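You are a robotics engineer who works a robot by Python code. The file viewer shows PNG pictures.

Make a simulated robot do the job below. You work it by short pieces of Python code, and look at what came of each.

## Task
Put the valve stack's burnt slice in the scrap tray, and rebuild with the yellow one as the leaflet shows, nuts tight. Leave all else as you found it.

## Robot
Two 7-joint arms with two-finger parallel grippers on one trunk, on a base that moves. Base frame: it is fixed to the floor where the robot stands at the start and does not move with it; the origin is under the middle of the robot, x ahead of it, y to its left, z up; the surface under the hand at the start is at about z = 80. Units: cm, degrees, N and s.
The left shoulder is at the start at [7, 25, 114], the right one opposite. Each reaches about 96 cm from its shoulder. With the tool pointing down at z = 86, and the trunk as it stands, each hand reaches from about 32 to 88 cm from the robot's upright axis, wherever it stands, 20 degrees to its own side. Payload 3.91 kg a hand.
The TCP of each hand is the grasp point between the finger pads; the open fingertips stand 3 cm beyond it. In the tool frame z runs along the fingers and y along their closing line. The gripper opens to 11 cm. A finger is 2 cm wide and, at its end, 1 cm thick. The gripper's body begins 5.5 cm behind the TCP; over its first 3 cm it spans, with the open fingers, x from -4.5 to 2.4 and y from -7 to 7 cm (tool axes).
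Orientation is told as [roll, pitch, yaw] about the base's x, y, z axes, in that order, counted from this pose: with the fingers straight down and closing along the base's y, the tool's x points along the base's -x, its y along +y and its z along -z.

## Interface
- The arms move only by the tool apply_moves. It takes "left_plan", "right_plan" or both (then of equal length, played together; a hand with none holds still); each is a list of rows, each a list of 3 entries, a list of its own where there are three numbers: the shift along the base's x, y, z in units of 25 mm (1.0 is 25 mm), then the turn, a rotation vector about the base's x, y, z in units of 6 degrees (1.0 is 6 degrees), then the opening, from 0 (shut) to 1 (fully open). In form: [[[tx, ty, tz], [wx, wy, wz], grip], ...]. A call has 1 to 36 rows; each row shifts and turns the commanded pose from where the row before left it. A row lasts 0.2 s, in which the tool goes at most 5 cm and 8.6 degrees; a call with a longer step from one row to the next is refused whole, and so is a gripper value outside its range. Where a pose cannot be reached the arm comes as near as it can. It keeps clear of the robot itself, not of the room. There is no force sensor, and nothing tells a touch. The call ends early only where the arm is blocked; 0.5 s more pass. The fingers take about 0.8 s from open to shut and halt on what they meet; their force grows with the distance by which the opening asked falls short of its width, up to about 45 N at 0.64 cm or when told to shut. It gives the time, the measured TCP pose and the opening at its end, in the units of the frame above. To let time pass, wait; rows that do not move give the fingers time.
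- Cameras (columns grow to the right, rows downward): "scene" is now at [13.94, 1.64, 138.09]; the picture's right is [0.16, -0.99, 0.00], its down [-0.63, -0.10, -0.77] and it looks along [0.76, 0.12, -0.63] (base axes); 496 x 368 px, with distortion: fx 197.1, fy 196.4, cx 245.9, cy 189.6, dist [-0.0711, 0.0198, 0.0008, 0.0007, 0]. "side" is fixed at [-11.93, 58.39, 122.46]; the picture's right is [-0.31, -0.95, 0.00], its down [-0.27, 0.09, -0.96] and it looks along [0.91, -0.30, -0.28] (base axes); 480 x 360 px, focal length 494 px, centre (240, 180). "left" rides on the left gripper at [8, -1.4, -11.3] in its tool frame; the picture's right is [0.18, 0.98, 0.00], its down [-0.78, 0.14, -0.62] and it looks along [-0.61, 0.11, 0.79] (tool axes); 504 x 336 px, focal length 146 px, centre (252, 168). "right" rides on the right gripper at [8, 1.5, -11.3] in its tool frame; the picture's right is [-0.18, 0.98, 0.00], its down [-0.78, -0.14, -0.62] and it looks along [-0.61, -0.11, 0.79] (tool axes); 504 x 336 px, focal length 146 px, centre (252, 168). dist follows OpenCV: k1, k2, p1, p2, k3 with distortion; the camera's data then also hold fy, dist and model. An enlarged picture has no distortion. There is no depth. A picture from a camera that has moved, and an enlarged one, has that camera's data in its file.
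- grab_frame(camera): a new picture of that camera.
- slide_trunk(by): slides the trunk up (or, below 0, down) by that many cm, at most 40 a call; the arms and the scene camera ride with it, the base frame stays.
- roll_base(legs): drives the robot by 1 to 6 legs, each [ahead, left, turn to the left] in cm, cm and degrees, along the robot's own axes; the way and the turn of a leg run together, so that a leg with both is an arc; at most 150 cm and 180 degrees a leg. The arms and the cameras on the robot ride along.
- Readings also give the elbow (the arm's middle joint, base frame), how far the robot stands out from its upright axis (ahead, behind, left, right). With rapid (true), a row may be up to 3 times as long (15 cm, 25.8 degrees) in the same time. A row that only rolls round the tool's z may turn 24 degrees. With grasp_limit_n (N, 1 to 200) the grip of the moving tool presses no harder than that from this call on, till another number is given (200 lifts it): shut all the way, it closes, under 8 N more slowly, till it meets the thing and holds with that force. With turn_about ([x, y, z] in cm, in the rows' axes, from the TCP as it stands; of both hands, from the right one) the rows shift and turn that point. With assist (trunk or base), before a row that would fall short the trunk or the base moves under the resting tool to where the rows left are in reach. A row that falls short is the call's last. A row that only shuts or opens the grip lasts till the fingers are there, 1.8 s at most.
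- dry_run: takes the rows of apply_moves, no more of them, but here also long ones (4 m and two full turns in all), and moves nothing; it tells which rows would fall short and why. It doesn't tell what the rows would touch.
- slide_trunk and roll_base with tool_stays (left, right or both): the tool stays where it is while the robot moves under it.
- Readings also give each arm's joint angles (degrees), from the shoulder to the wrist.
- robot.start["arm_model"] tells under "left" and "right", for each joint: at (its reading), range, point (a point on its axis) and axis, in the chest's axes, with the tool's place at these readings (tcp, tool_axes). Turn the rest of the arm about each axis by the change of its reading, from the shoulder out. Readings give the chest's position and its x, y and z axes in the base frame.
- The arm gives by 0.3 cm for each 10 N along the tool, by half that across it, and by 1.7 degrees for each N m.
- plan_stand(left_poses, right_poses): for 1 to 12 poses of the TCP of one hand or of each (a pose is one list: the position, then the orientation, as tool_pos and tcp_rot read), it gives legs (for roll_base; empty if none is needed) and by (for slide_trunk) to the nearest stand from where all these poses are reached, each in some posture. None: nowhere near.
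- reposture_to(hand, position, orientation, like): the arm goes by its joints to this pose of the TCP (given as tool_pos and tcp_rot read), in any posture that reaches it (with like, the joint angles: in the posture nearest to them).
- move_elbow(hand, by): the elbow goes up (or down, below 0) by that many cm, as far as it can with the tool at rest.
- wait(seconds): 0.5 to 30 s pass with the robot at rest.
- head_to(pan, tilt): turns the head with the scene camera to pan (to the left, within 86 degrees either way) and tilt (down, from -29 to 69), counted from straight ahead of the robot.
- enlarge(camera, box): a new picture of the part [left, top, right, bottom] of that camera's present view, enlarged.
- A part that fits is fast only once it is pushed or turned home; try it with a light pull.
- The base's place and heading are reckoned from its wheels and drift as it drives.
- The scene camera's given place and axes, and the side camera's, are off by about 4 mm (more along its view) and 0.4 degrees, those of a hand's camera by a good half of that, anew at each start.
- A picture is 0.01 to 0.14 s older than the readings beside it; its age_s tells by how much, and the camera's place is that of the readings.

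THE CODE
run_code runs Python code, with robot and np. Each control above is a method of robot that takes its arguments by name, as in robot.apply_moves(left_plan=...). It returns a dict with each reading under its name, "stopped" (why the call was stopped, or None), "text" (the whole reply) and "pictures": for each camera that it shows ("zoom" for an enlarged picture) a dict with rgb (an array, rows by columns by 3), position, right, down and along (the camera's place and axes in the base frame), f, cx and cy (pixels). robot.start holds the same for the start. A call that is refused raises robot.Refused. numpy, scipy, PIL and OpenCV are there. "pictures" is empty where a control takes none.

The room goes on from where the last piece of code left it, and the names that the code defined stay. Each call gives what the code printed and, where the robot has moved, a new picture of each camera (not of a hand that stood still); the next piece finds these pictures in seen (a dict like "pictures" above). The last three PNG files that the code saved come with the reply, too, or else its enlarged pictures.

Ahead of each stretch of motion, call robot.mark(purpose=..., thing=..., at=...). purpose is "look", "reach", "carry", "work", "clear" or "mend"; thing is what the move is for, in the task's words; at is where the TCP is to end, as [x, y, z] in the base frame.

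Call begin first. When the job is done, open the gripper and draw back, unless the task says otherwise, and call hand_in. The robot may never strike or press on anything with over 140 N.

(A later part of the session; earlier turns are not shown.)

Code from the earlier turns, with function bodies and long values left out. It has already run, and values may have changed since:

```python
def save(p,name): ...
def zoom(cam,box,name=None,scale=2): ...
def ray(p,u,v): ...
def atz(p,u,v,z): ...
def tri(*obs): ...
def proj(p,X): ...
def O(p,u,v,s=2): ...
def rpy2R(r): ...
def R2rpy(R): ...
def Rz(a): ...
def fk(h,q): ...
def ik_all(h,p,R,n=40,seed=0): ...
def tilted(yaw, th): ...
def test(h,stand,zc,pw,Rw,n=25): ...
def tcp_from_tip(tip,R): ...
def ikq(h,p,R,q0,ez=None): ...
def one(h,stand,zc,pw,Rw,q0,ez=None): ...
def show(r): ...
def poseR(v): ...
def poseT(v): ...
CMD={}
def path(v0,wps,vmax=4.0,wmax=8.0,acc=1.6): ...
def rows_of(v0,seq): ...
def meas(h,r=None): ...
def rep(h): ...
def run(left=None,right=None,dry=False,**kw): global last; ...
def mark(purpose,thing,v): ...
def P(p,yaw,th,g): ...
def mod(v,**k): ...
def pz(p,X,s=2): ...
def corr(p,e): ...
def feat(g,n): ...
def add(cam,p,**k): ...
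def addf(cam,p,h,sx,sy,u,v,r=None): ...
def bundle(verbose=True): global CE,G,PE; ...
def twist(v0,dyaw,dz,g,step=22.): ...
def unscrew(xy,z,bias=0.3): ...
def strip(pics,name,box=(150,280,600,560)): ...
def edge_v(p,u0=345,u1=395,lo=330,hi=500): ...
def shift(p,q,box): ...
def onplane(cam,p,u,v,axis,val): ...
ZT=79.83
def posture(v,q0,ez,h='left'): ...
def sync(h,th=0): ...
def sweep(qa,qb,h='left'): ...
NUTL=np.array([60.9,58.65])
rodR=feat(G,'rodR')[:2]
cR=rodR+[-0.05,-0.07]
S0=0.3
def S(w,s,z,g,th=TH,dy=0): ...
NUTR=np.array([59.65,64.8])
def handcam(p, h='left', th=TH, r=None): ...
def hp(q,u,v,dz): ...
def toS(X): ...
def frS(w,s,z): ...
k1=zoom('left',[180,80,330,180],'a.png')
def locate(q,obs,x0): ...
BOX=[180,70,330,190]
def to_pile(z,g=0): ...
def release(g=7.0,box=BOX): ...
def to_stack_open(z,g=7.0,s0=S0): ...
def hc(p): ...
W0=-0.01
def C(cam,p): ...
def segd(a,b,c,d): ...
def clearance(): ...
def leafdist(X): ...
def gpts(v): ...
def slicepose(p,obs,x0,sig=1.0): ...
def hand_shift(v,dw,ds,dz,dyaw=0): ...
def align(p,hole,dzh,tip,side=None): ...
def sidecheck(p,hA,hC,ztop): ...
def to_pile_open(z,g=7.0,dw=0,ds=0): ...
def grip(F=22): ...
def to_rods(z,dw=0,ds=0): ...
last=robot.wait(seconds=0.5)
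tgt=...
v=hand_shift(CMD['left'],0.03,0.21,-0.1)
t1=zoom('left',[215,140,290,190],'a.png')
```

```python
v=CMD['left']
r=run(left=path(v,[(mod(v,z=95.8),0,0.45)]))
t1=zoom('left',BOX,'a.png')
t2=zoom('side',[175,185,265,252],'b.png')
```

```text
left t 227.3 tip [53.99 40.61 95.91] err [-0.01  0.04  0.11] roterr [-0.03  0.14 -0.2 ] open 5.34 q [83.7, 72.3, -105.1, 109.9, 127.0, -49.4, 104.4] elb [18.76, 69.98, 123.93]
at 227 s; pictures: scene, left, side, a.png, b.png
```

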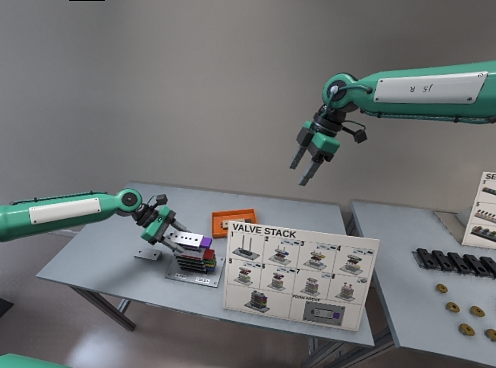

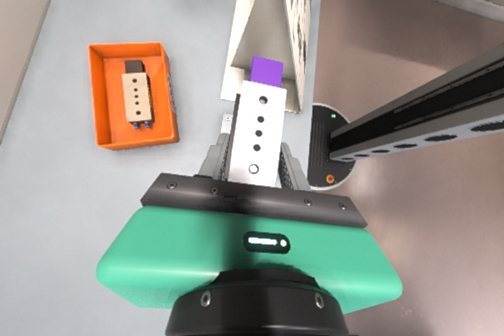

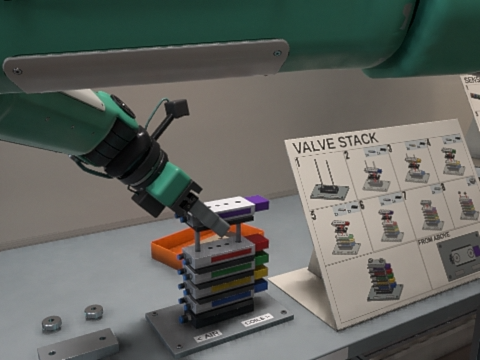

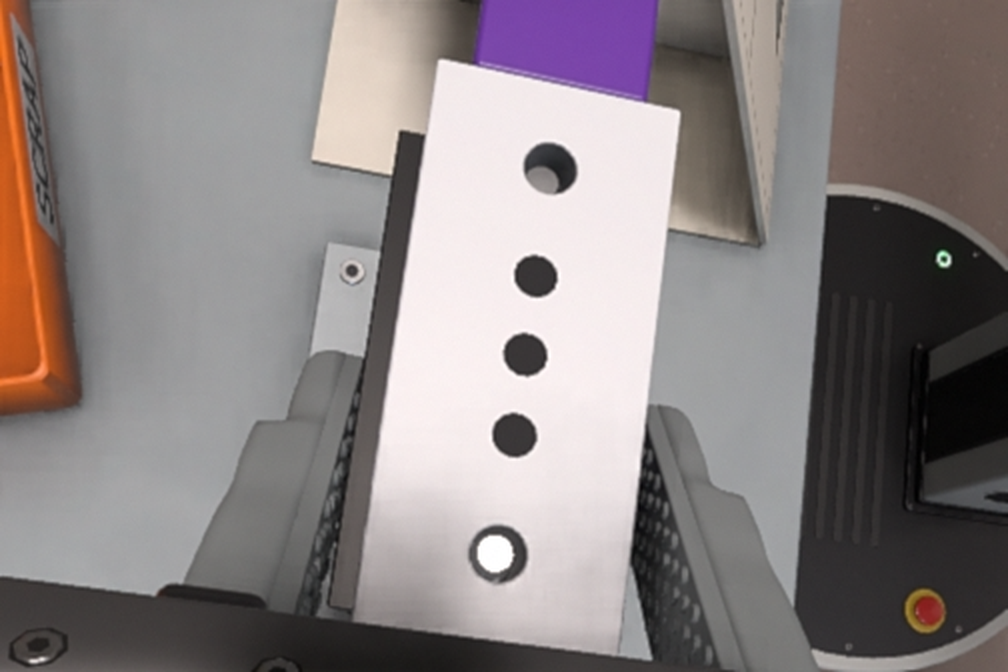

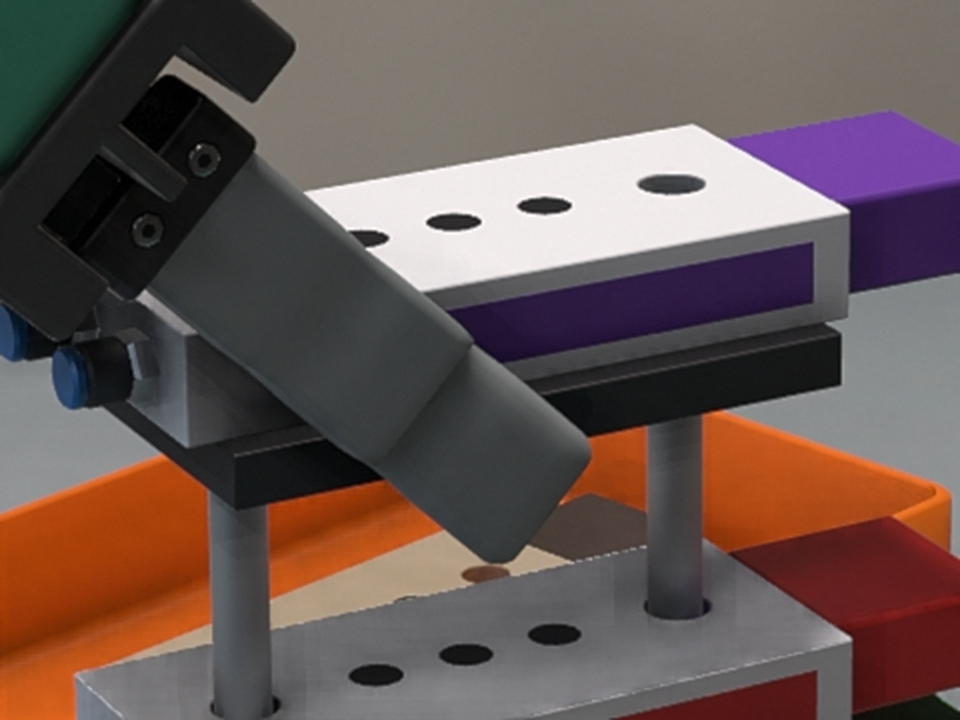

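```python
v=CMD['left']; tgt=mod(hand_shift(v,-0.01,-0.03,0),z=91.68)
r=run(left=path(v,[(mod(tgt,dz=.8),.3,1.1),(tgt,0,0.45)],acc=.5))
t1=zoom('left',BOX,'a.png')
t2=zoom('side',[165,210,285,300],'b.png')
```

```text
left t 228.8 tip [54.   40.49 91.87] err [-0.01 -0.05  0.19] roterr [-0.24  0.17 -0.07] open 5.34 q [82.2, 70.3, -108.9, 107.6, 128.6, -45.6, 99.8] elb [20.06, 69.69, 122.89]
at 229 s; pictures: scene, left, side, a.png, b.png
```

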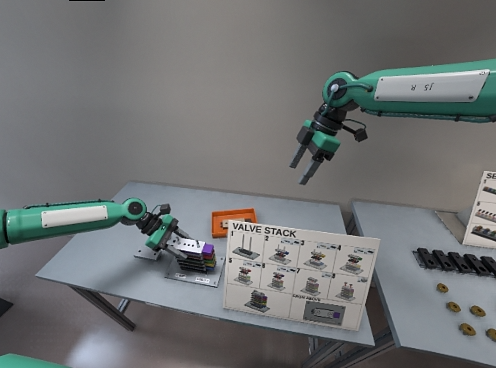

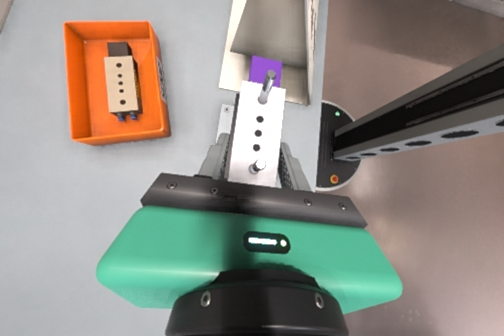

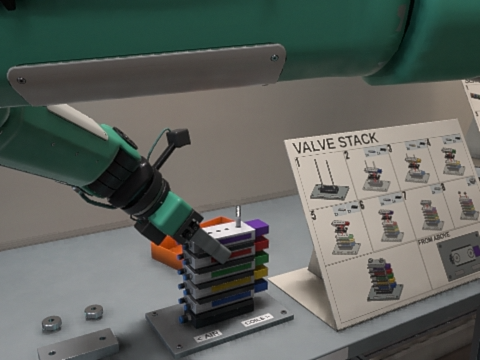

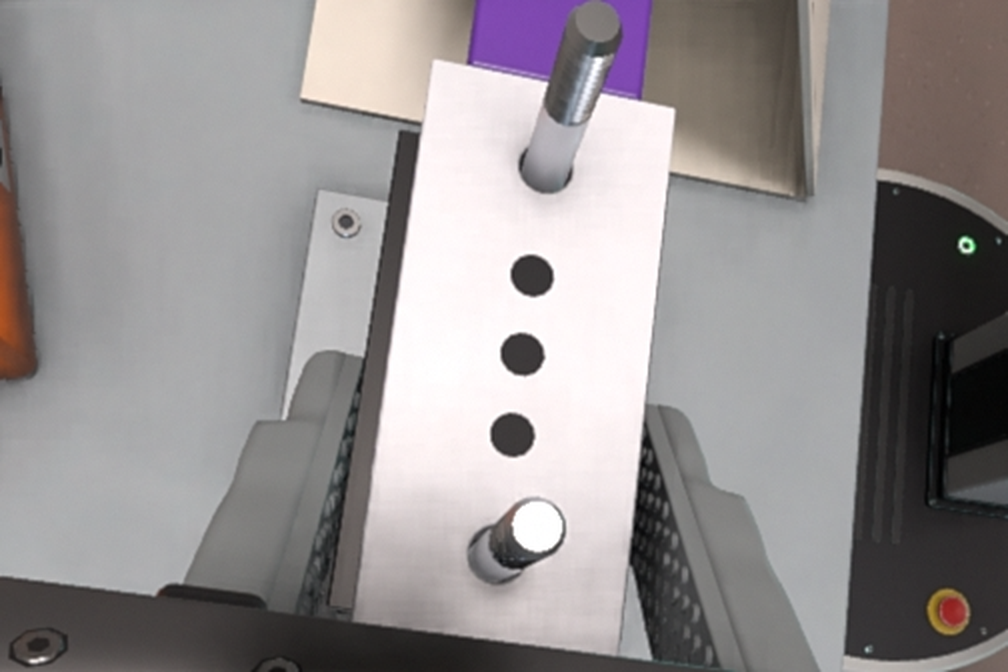

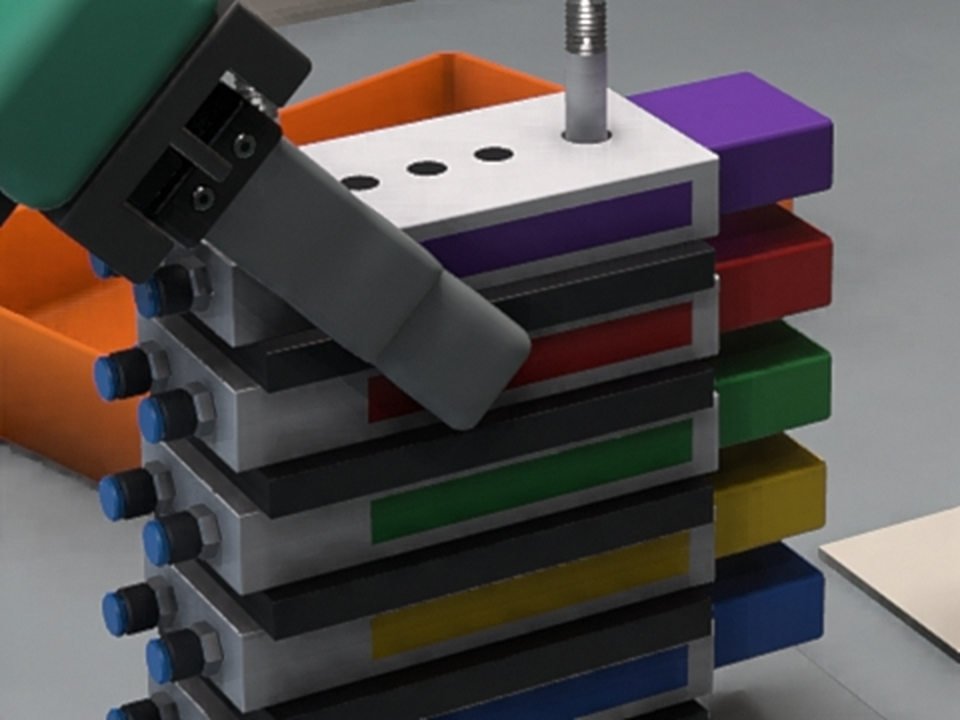

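```python
mark('clear','purple slice with its gasket',CMD['left'])
u1=release(g=7.0)
seq,tgt=to_pile_open(80.85,g=6.6,dw=.06,ds=0.0)
mark('reach','end plate',tgt)
r=run(left=seq)
u2=zoom('left',[180,80,330,180],'a.png'); print(shift(k1,u2,(480,160,580,260)))
u3=zoom('side',[165,195,285,285],'b.png')
```

```text
left t 229.8 tip [53.97 40.49 91.87] err [-0.03 -0.05  0.19] roterr [-0.17 -0.18 -0.01] open 5.41 q [82.0, 70.5, -108.8, 107.7, 128.6, -45.3, 99.6] elb [19.7, 69.59, 122.98] 
left t 230.2 tip [53.99 40.47 91.83] err [-0.01 -0.07  0.15] roterr [ 0.11 -0.05 -0.08] open 7.01 q [82.2, 70.3, -108.9, 107.7, 128.2, -45.4, 100.1] elb [19.83, 69.51, 123.32] 
left t 232.8 tip [51.32 61.28 80.93] err [-0.04 -0.01  0.08] roterr [-0.22  0.1  -0.1 ] open 6.6 q [68.4, 69.5, -107.5, 72.0, 147.3, -63.0, 61.6] elb [19.41, 69.56, 119.51] 
(-9, 6, 1.0)
at 233 s; pictures: scene, left, side, a.png, b.png
```

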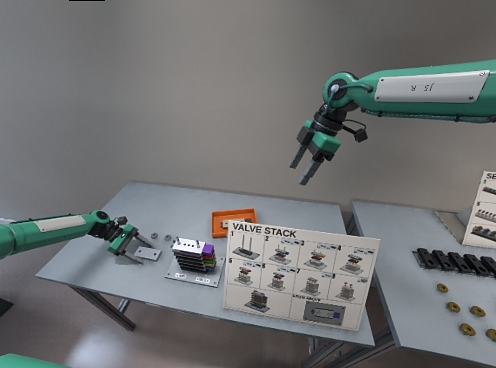

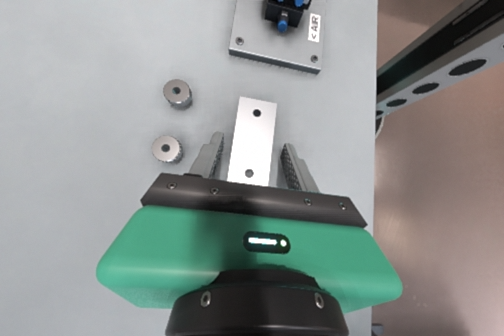

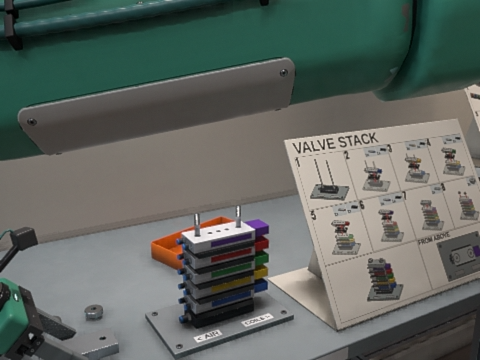

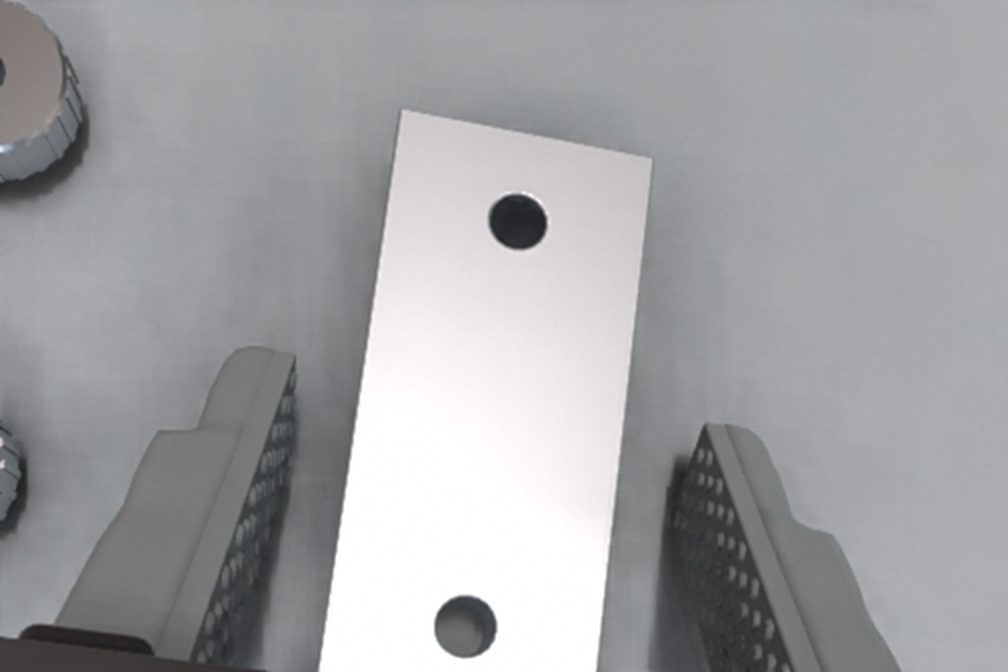

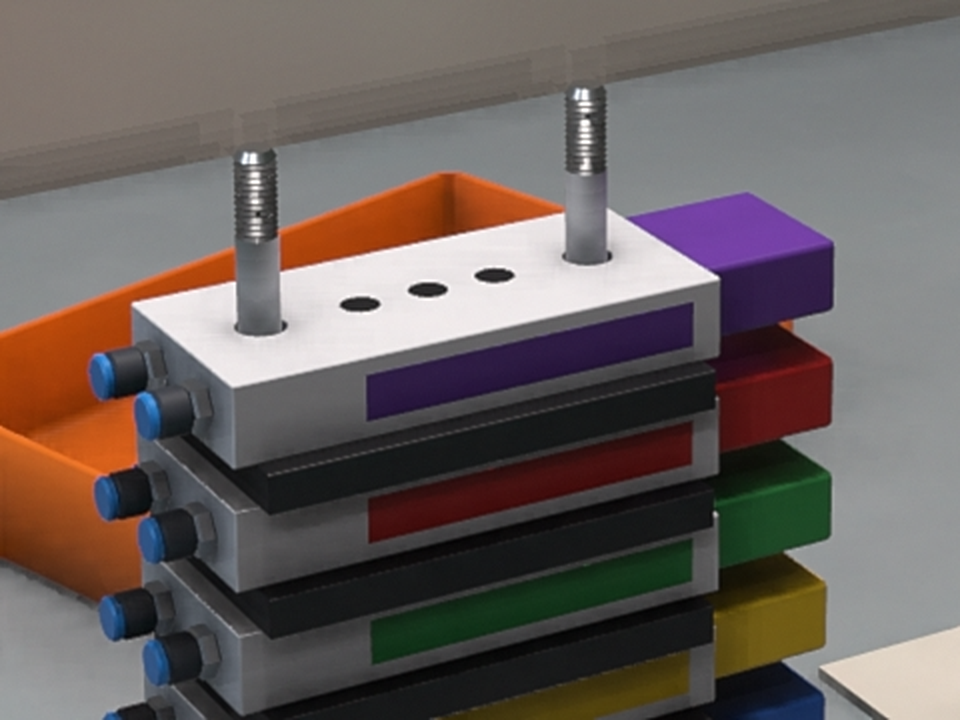

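```python
v=hand_shift(CMD['left'],0.13,0.08,0)
mark('carry','end plate',S(W0,S0,95.5,0))
run(left=[v,mod(v,g=0)],grasp_limit_n=200)
if 4.1<last['left_opening']<4.45:
    seq,tgt=to_rods(99.5,dw=.02,ds=0)
    r=run(left=seq)
t1=zoom('left',[215,140,290,190],'a.png')
t2=zoom('side',[175,175,265,242],'b.png')
t3=zoom('left',BOX,'c.png')
```

```text
left t 233.9 tip [51.51 61.29 80.98] err [ 0.04 -0.1   0.13] roterr [-0.22  0.1  -0.2 ] open 4.31 q [68.3, 69.2, -107.3, 71.5, 147.3, -63.4, 61.6] elb [19.65, 69.15, 119.37] 
left t 237.6 tip [53.85 40.43 99.71] err [-0.2   0.02  0.21] roterr [-0.32  0.08  0.  ] open 4.31 q [85.7, 73.9, -101.8, 112.1, 126.6, -52.9, 108.5] elb [17.81, 69.84, 124.84]
at 238 s; pictures: scene, left, side, a.png, b.png, c.png
```

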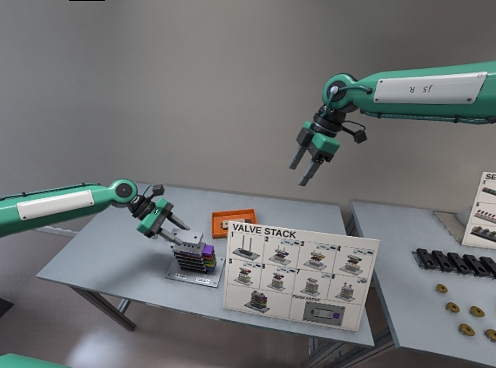

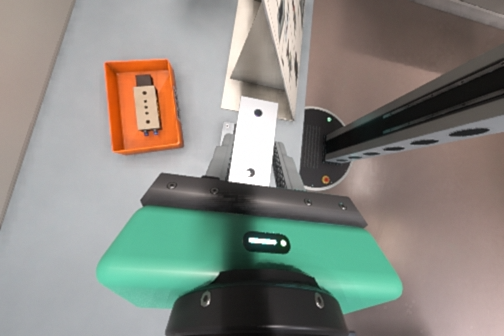

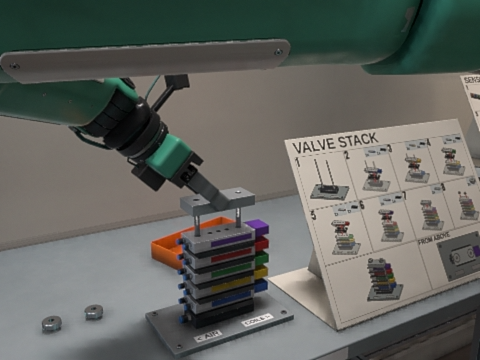

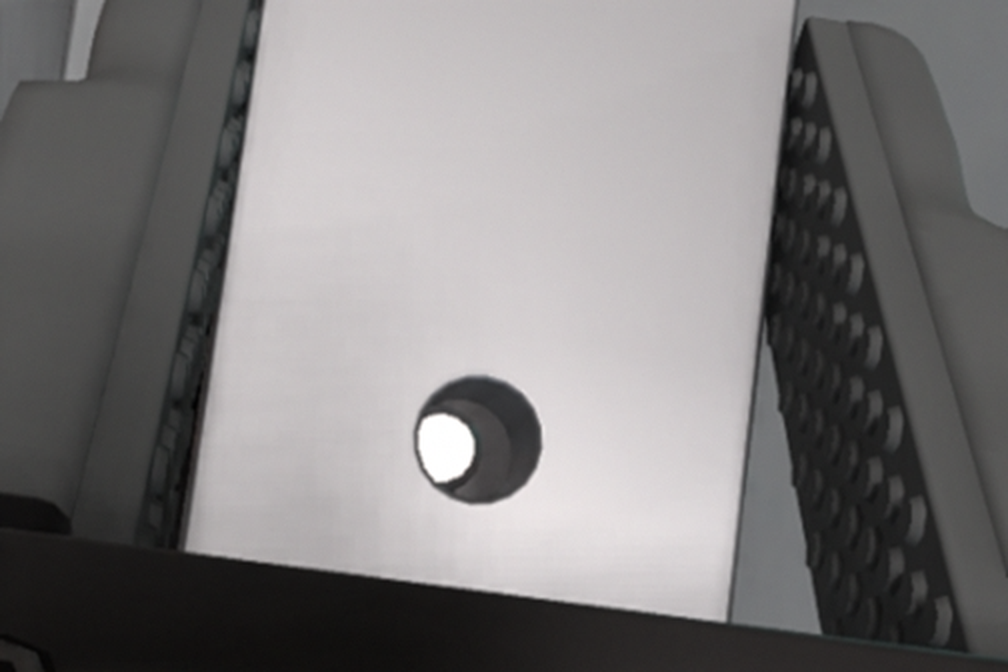

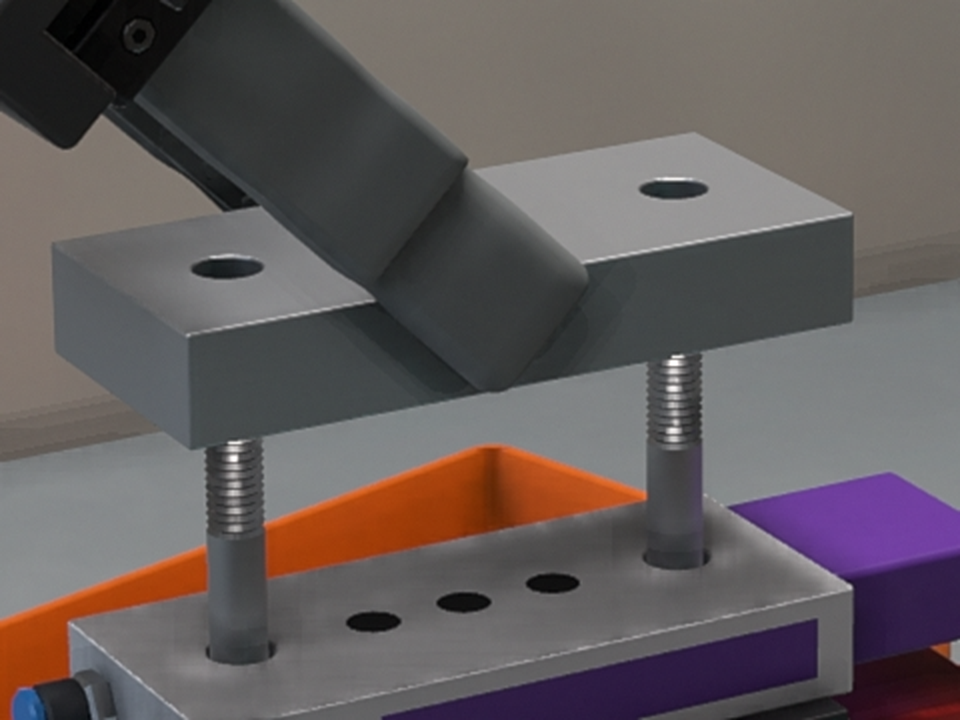

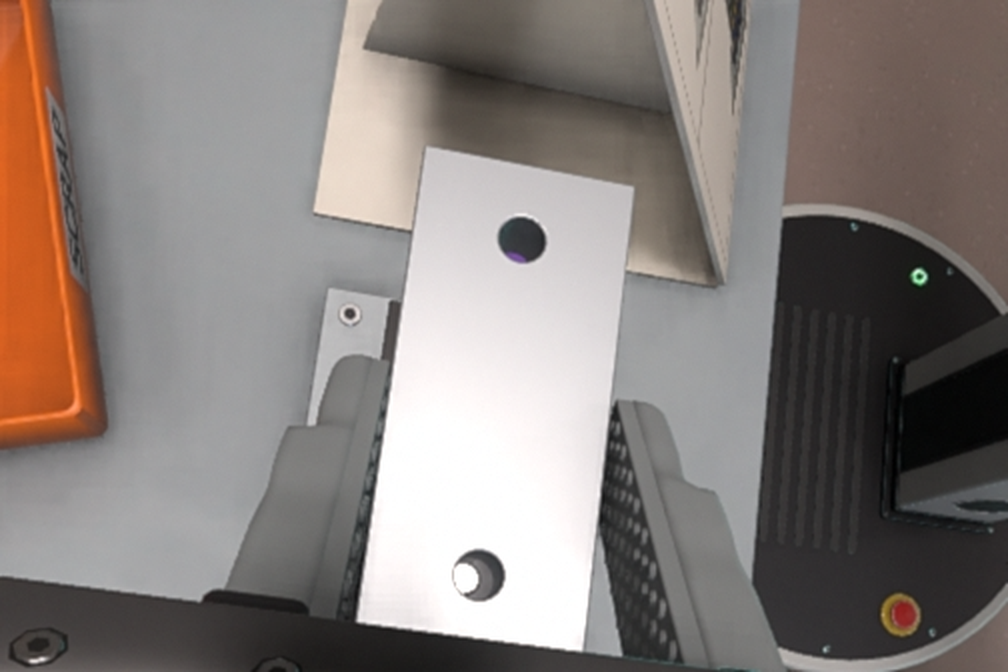

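```python
d=align(t1,(478,440),0.45,(442,448))
v=hand_shift(CMD['left'],0.05,-0.09,-0.05)
r=run(left=[v,v]+path(v,[(mod(v,z=98.1),0,0.45)]))
t4=zoom('left',BOX,'c.png'); sh=shift(t3,t4,(410,130,500,200)); print(sh)
if meas('left')[0][2]-98.1<0.5 and abs(sh[1])<3:
    v=CMD['left']; tgt=mod(v,z=95.55)
    r=run(left=path(v,[(mod(tgt,dz=.7),.3,1.0),(tgt,0,0.4)],acc=.5))
t1=zoom('left',BOX,'a.png')
t2=zoom('side',[165,195,285,285],'b.png')
```

```text
hole [0.09 3.04 0.45] tip [ 0.18  2.96 -1.7 ] move hand by [ 0.09 -0.08]
left t 239.1 tip [54.15 40.23 98.2 ] err [ 0.03 -0.1   0.1 ] roterr [-0.25  0.24 -0.24] open 4.31 q [84.0, 73.1, -102.1, 111.2, 126.4, -51.6, 107.3] elb [18.4, 70.04, 124.21] 
(9, 2, 0.99)
left t 240.2 tip [54.1  40.33 95.77] err [-0.02  0.    0.22] roterr [-0.24  0.17 -0.27] open 4.31 q [85.7, 72.0, -107.1, 110.1, 127.7, -48.9, 104.3] elb [18.91, 69.73, 123.88]
at 240 s; pictures: scene, left, side, c.png, a.png, b.png
```

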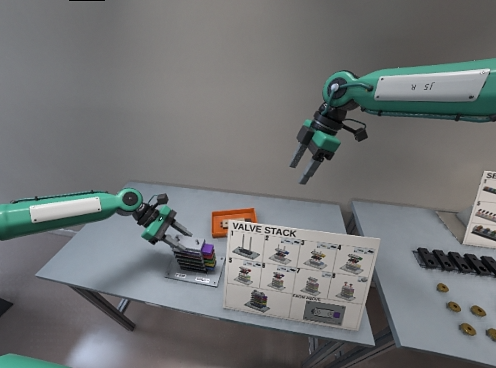

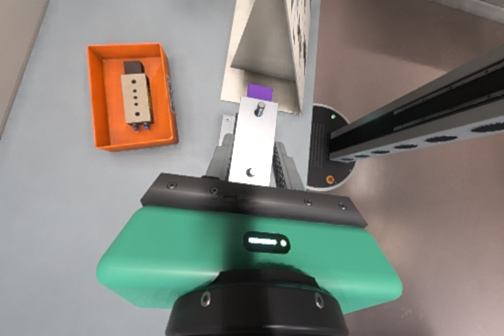

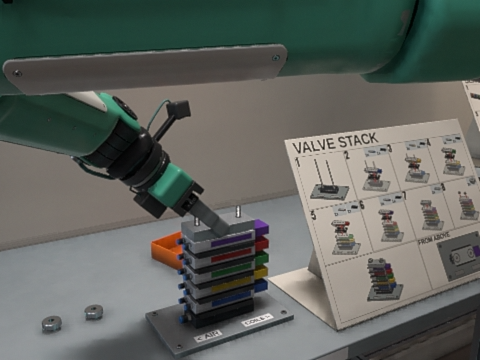

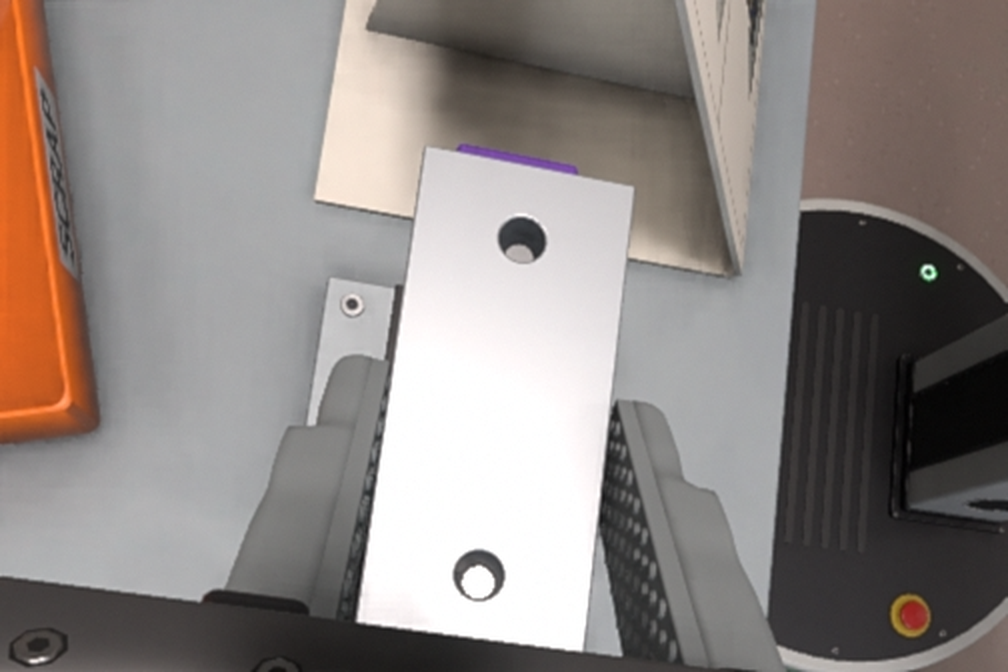

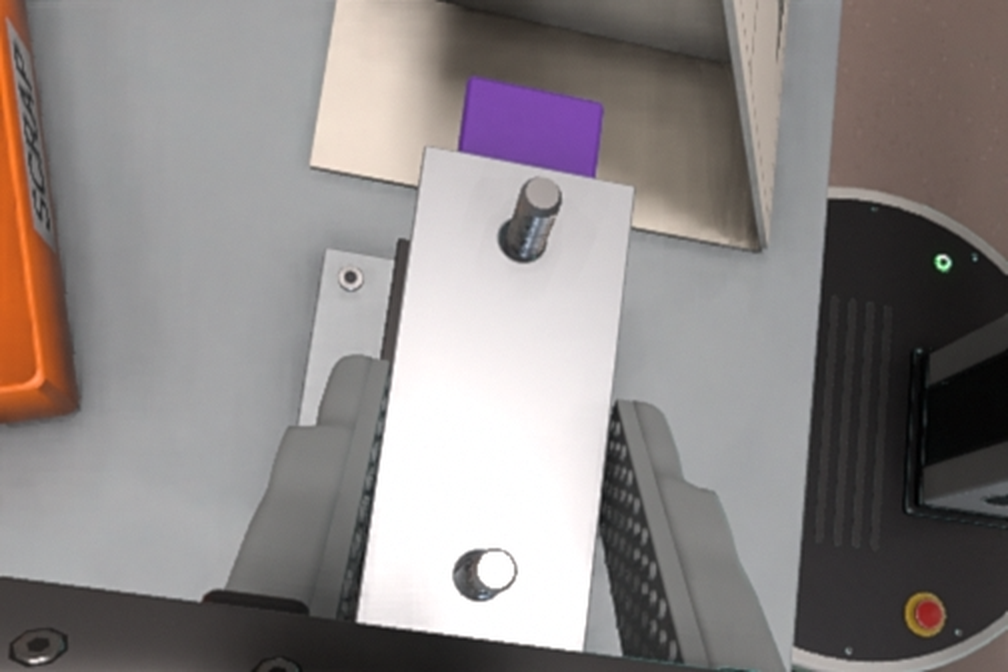

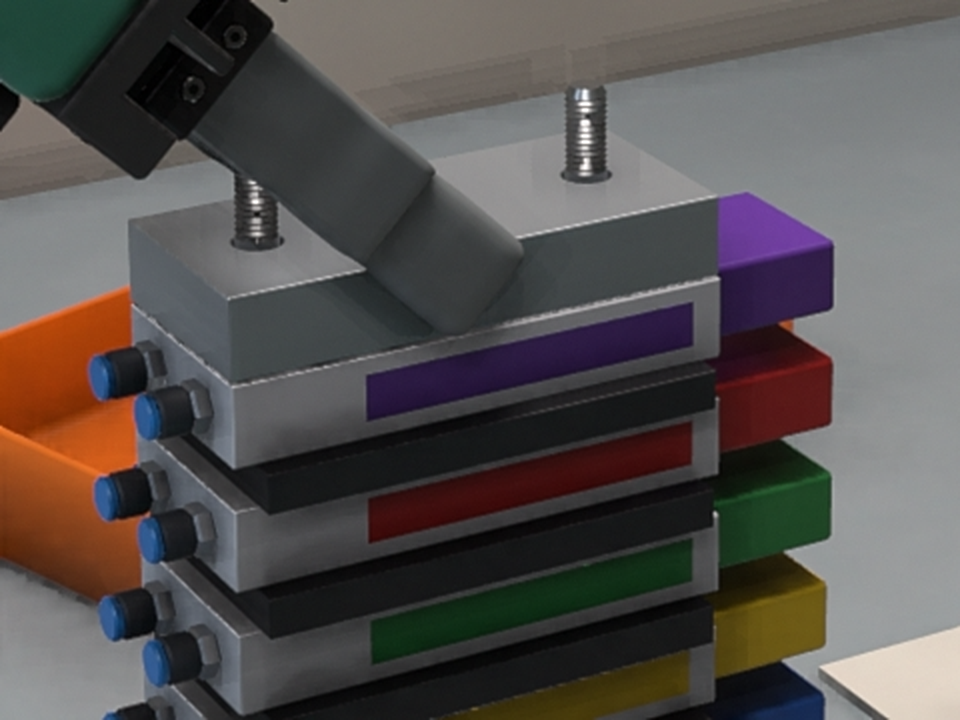

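```python
mark('clear','end plate',CMD['left'])
u1=release(g=6.0)
ns=zoom('side',[30,290,120,357],'c.png')
q_=C('side',ns)
for nm,xy in (('L',NUTL),('R',NUTR)): print(nm,pz(q_,[*xy,ZT+1.4]))
v=CMD['left']; tgt=P([*NUTR,80.35],108,0,4.4)
seq=path(v,[(S(0,3,99.5,6.0),2,2.5),(S(7,17,96,5,18,dy=3),5,None),(mod(tgt,z=85),2,None),(tgt,0,1.3)])
run(left=seq,dry=True)
mark('reach','right nut',tgt)
r=run(left=seq)
n1=zoom('left',[212,115,302,175],'a.png')
n2=zoom('side',[5,275,125,360],'b.png')
```

```text
left t 240.9 tip [54.11 40.33 95.76] err [-0.    0.    0.21] roterr [-0.24  0.17 -0.17] open 4.37 q [85.6, 72.0, -107.0, 110.1, 127.7, -48.9, 104.3] elb [19.13, 69.74, 124.08] 
left t 241.5 tip [54.15 40.34 95.71] err [0.03 0.01 0.16] roterr [-0.25  0.24 -0.24] open 6.0 q [85.6, 72.0, -107.0, 110.0, 127.8, -48.9, 104.2] elb [19.13, 69.74, 124.08] 
L [681.34 208.77]
R [234.21 327.04]
13 rows; every row is in reach
left t 244.6 tip [59.62 64.84 80.36] err [-0.03  0.04  0.01] roterr [ 0.06  0.13 -0.2 ] open 4.48 q [82.8, 58.2, -115.8, 78.5, 92.7, -58.1, 116.3] elb [28.24, 67.03, 122.43]
at 245 s; pictures: scene, left, side, c.png, a.png, b.png
```

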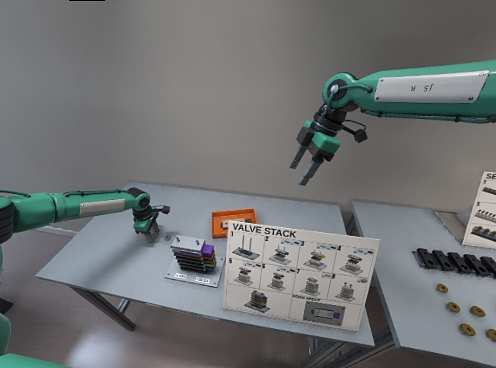

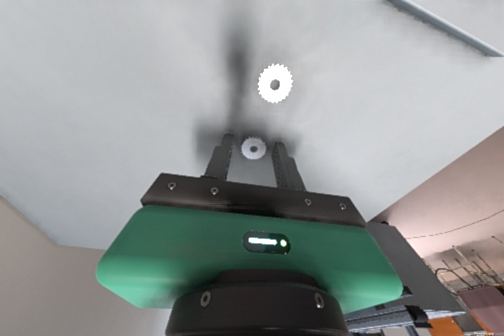

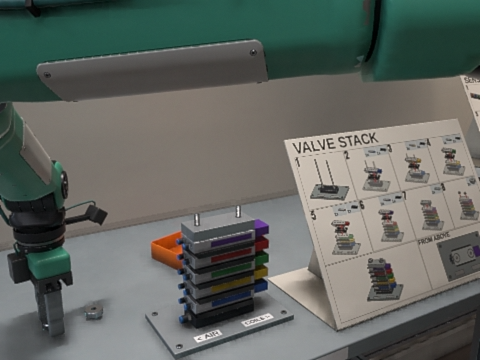

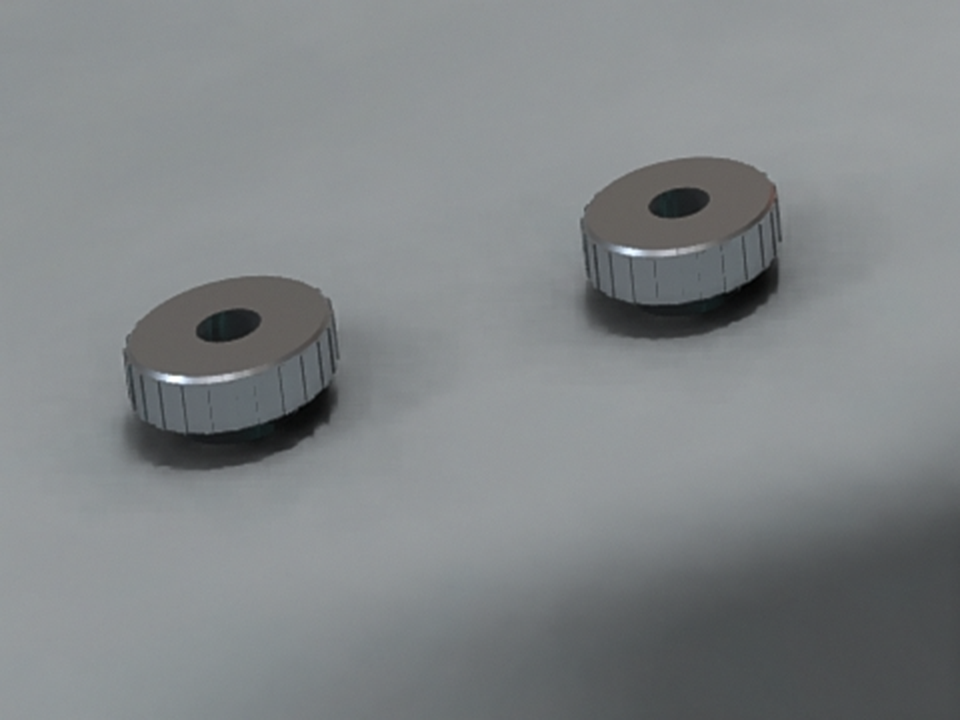

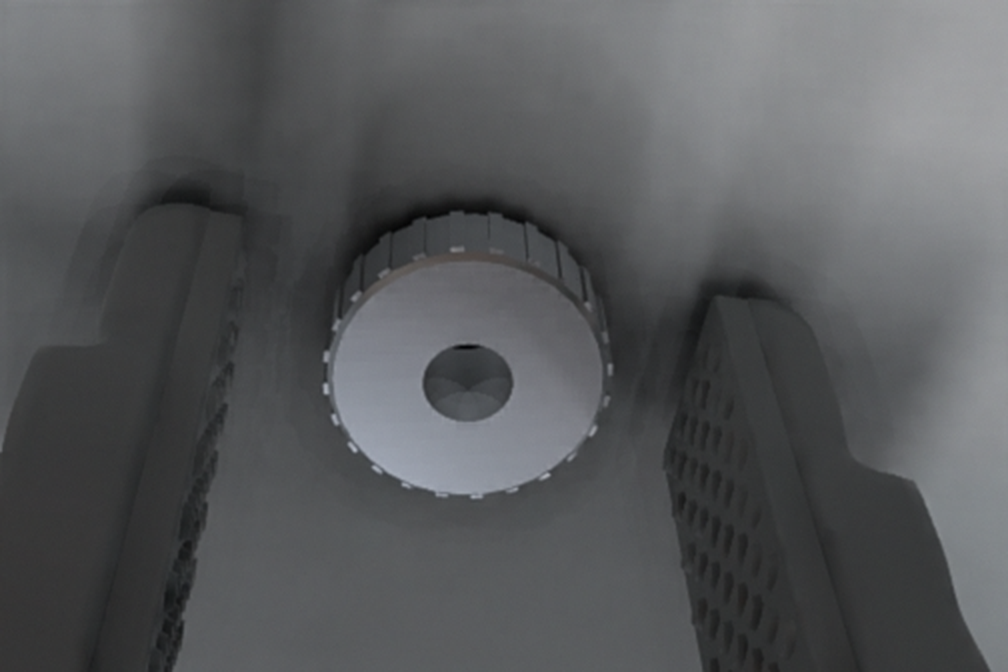

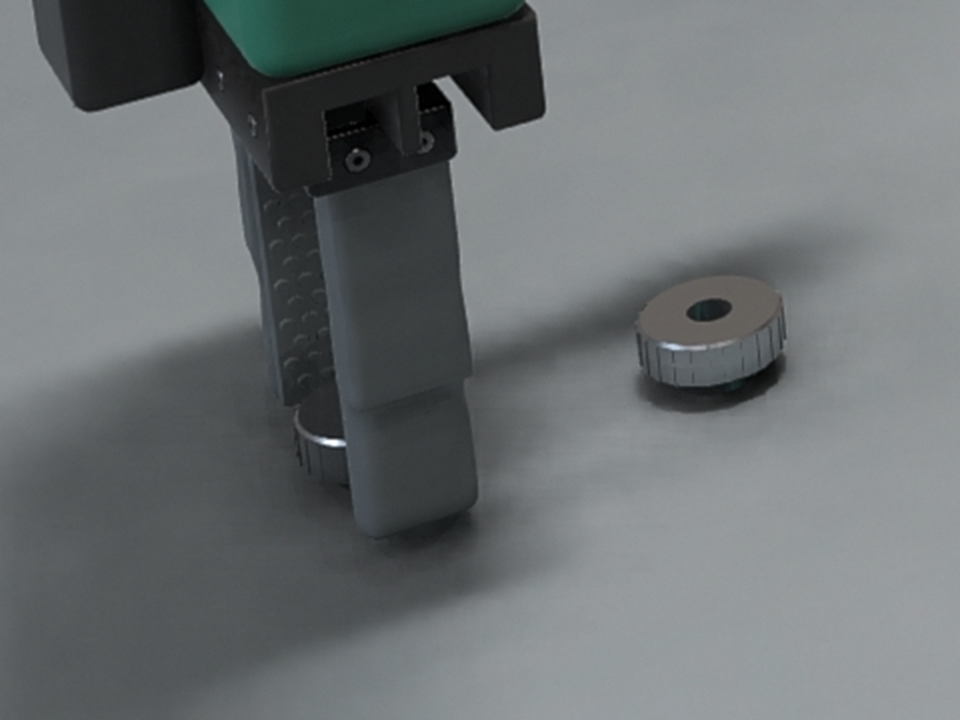

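```python
def nutoff(p,u,v,dz):
    q=handcam(p,th=0); return hp(q,u,v,dz)
t,_=meas('left')
o=nutoff(n1,467,382,ZT+1.38-t[2]); print('nut in hand frame',o,'ref',nutoff(n1,464,403,0.92))
ref=nutoff(n1,464,403,0.92)
v=hand_shift(CMD['left'],o[0]-ref[0],o[1]-ref[1],-0.08)
mark('carry','right nut',P([*rodR,97.2],110,0,0))
run(left=[v,v,mod(v,g=0)],grasp_limit_n=200)
n3=zoom('left',[212,115,302,175],'c.png')
if 2.5<last['left_opening']<2.85:
    v=CMD['left']; tgt=P([*cR,99.0],110,0,0)
    seq=path(v,[(mod(v,z=101.5),8,None),(mod(tgt,z=101),1.5,None),(tgt,0,1.0)],vmax=3.8)
    print([np.round(toS(s[:3]),1).tolist() for s in seq])
    r=run(left=seq)
n4=zoom('left',[212,115,302,175],'a.png')
n5=zoom('side',[200,170,280,230],'b.png')
```

```text
nut in hand frame [-0.02  0.01  0.85] ref [-0.02  0.21  0.92]
left t 245.5 tip [59.63 64.66 80.47] err [-0.09  0.04  0.2 ] roterr [ 0.19  0.06 -0.1 ] open 2.67 q [82.7, 58.1, -115.8, 78.9, 92.2, -57.8, 116.9] elb [28.24, 67.03, 122.43] 
[[10.4, 22.9, 81.5], [10.4, 22.9, 84.1], [10.4, 22.9, 87.6], [10.4, 22.9, 91.2], [10.4, 22.8, 94.8], [10.0, 21.9, 98.2], [9.1, 19.5, 100.6], [7.8, 16.3, 101.3], [6.5, 13.0, 101.3], [5.1, 9.6, 101.2], [3.8, 6.3, 101.2], [2.5, 3.0, 101.1], [1.2, -0.4, 101.1], [0.2, -2.9, 100.9], [-0.1, -3.5, 99.8], [-0.1, -3.5, 99.0]]
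left t 249.1 tip [54.73 36.68 99.24] err [-0.   -0.01  0.24] roterr [-0.26  0.12 -0.1 ] open 2.67 q [100.8, 51.1, -110.6, 119.9, 89.7, -75.9, 165.5] elb [32.66, 65.1, 130.29]
at 249 s; pictures: scene, left, side, c.png, a.png, b.png
```

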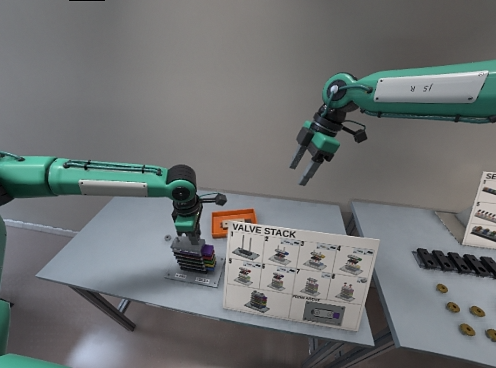

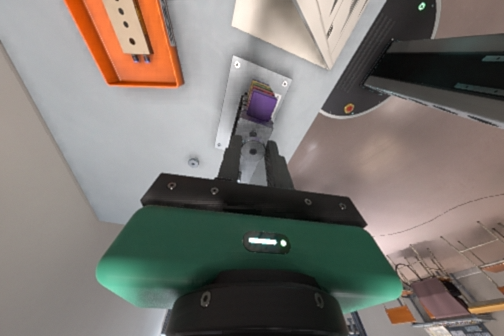

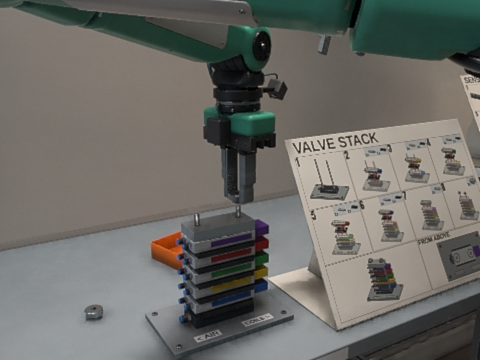

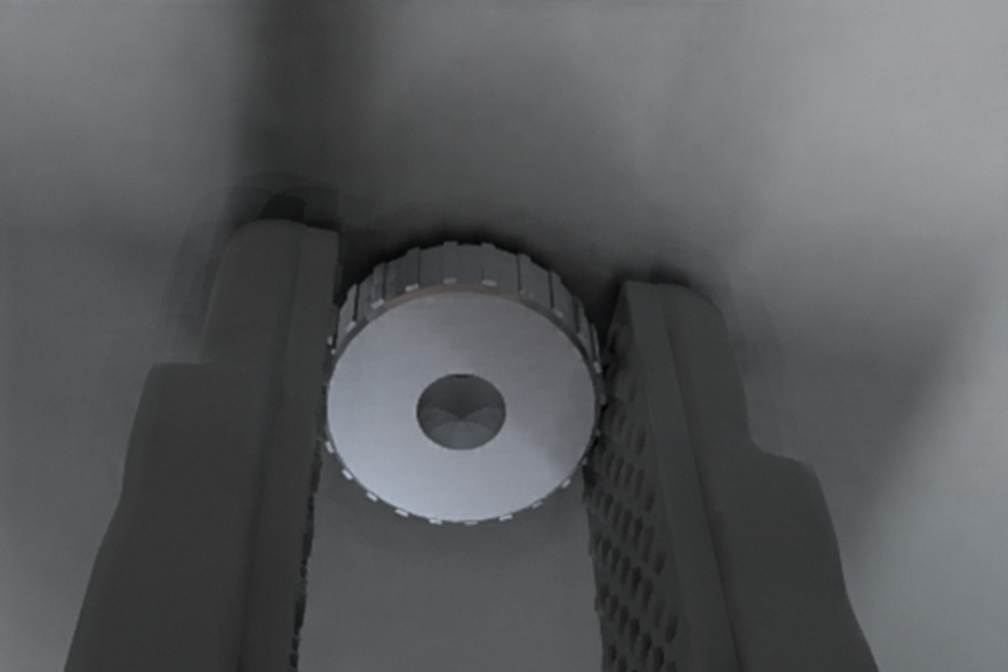

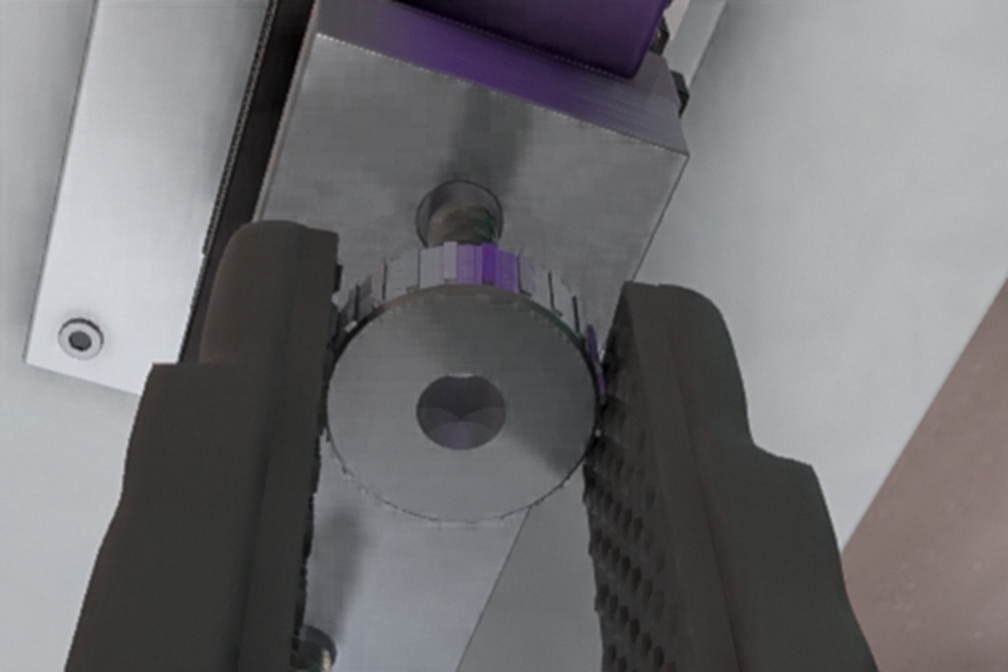

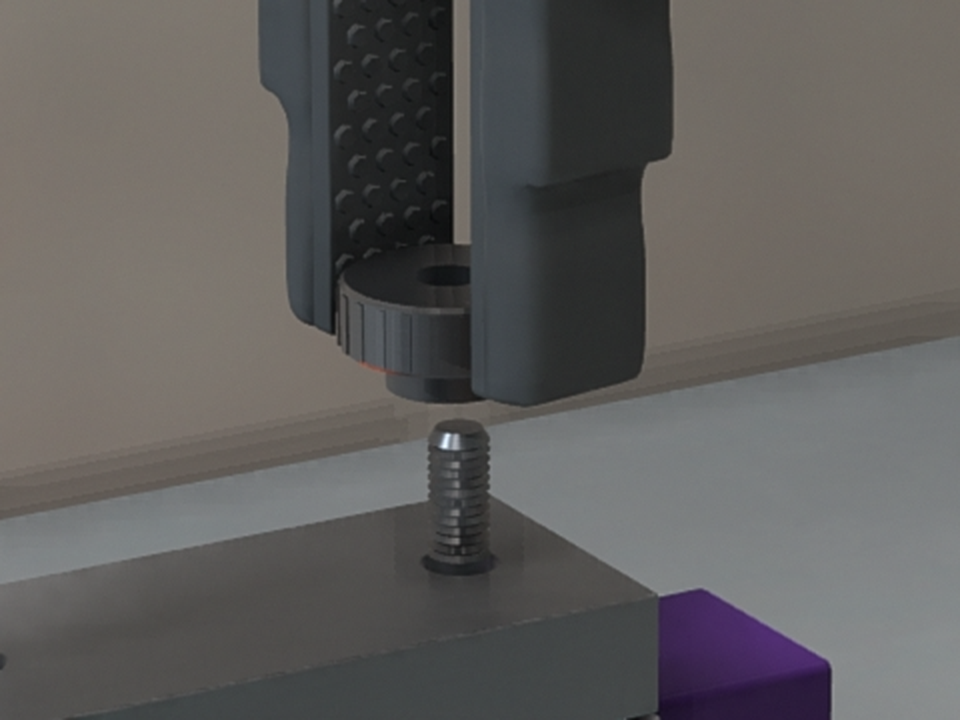

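```python
t,R=meas('left')
nh=nutoff(n4,461,411,0.78); ph=nutoff(n4,459,218,96.19-t[2]); print('nut',nh,'plate hole',ph, 'corners',nutoff(n4,317,34,96.19-t[2]),nutoff(n4,688,155,96.19-t[2]))
M=Rz(CMD['left'][3]-90)
print('nut world',t+M@nh,'hole world',t+M@ph,'rod',rodR)
q_=C('side',n5); print(pz(q_,t+M@nh),pz(q_,[*rodR,98.01]), 'nut bottom', pz(q_,t+M@nh-[0,0,1.38]))
print('tri',tri(O(C('left',n4),461,411),O(q_,451,275)))
```

```text
nut [-0.01  0.27  0.78] plate hole [ 0.05  0.06 -3.05] corners [ 1.94 -1.75 -3.05] [-2.33 -1.16 -3.05]
nut world [ 54.63  36.93 100.02] hole world [54.76 36.75 96.19] rod [54.79 36.76]
[450.18 280.96] [459.61 429.52] nut bottom [450.43 386.84]
tri (array([ 54.66,  36.9 , 100.09]), [0.0, 0.0])
at 249 s; pictures: none, as the robot has not moved
```

```python
v=mod(CMD['left'],d=[0.13,-0.17,-0.1])
r=run(left=[v,v]+path(v,[(mod(v,z=97.9),0,0.4)]))
n6=zoom('side',[200,180,280,240],'c.png')
if meas('left')[0][2]-97.9<0.45:
    v=CMD['left']
    r=run(left=path(v,[(mod(v,z=96.95),0,0.4)]))
n4=zoom('left',[212,115,302,175],'a.png')
n5=zoom('side',[200,180,280,240],'b.png')
```

```text
left t 250.4 tip [54.78 36.52 98.08] err [-0.09  0.    0.18] roterr [-0.16  0.15 -0.1 ] open 2.67 q [99.5, 50.6, -111.0, 119.5, 88.5, -75.0, 166.0] elb [32.68, 64.78, 129.76] 
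left t 251.2 tip [54.85 36.57 97.1 ] err [-0.02  0.05  0.15] roterr [-0.22  0.03 -0.1 ] open 2.67 q [98.6, 50.6, -111.3, 119.4, 87.4, -74.3, 166.1] elb [32.88, 65.03, 129.37]
at 251 s; pictures: scene, left, side, c.png, a.png, b.png
```

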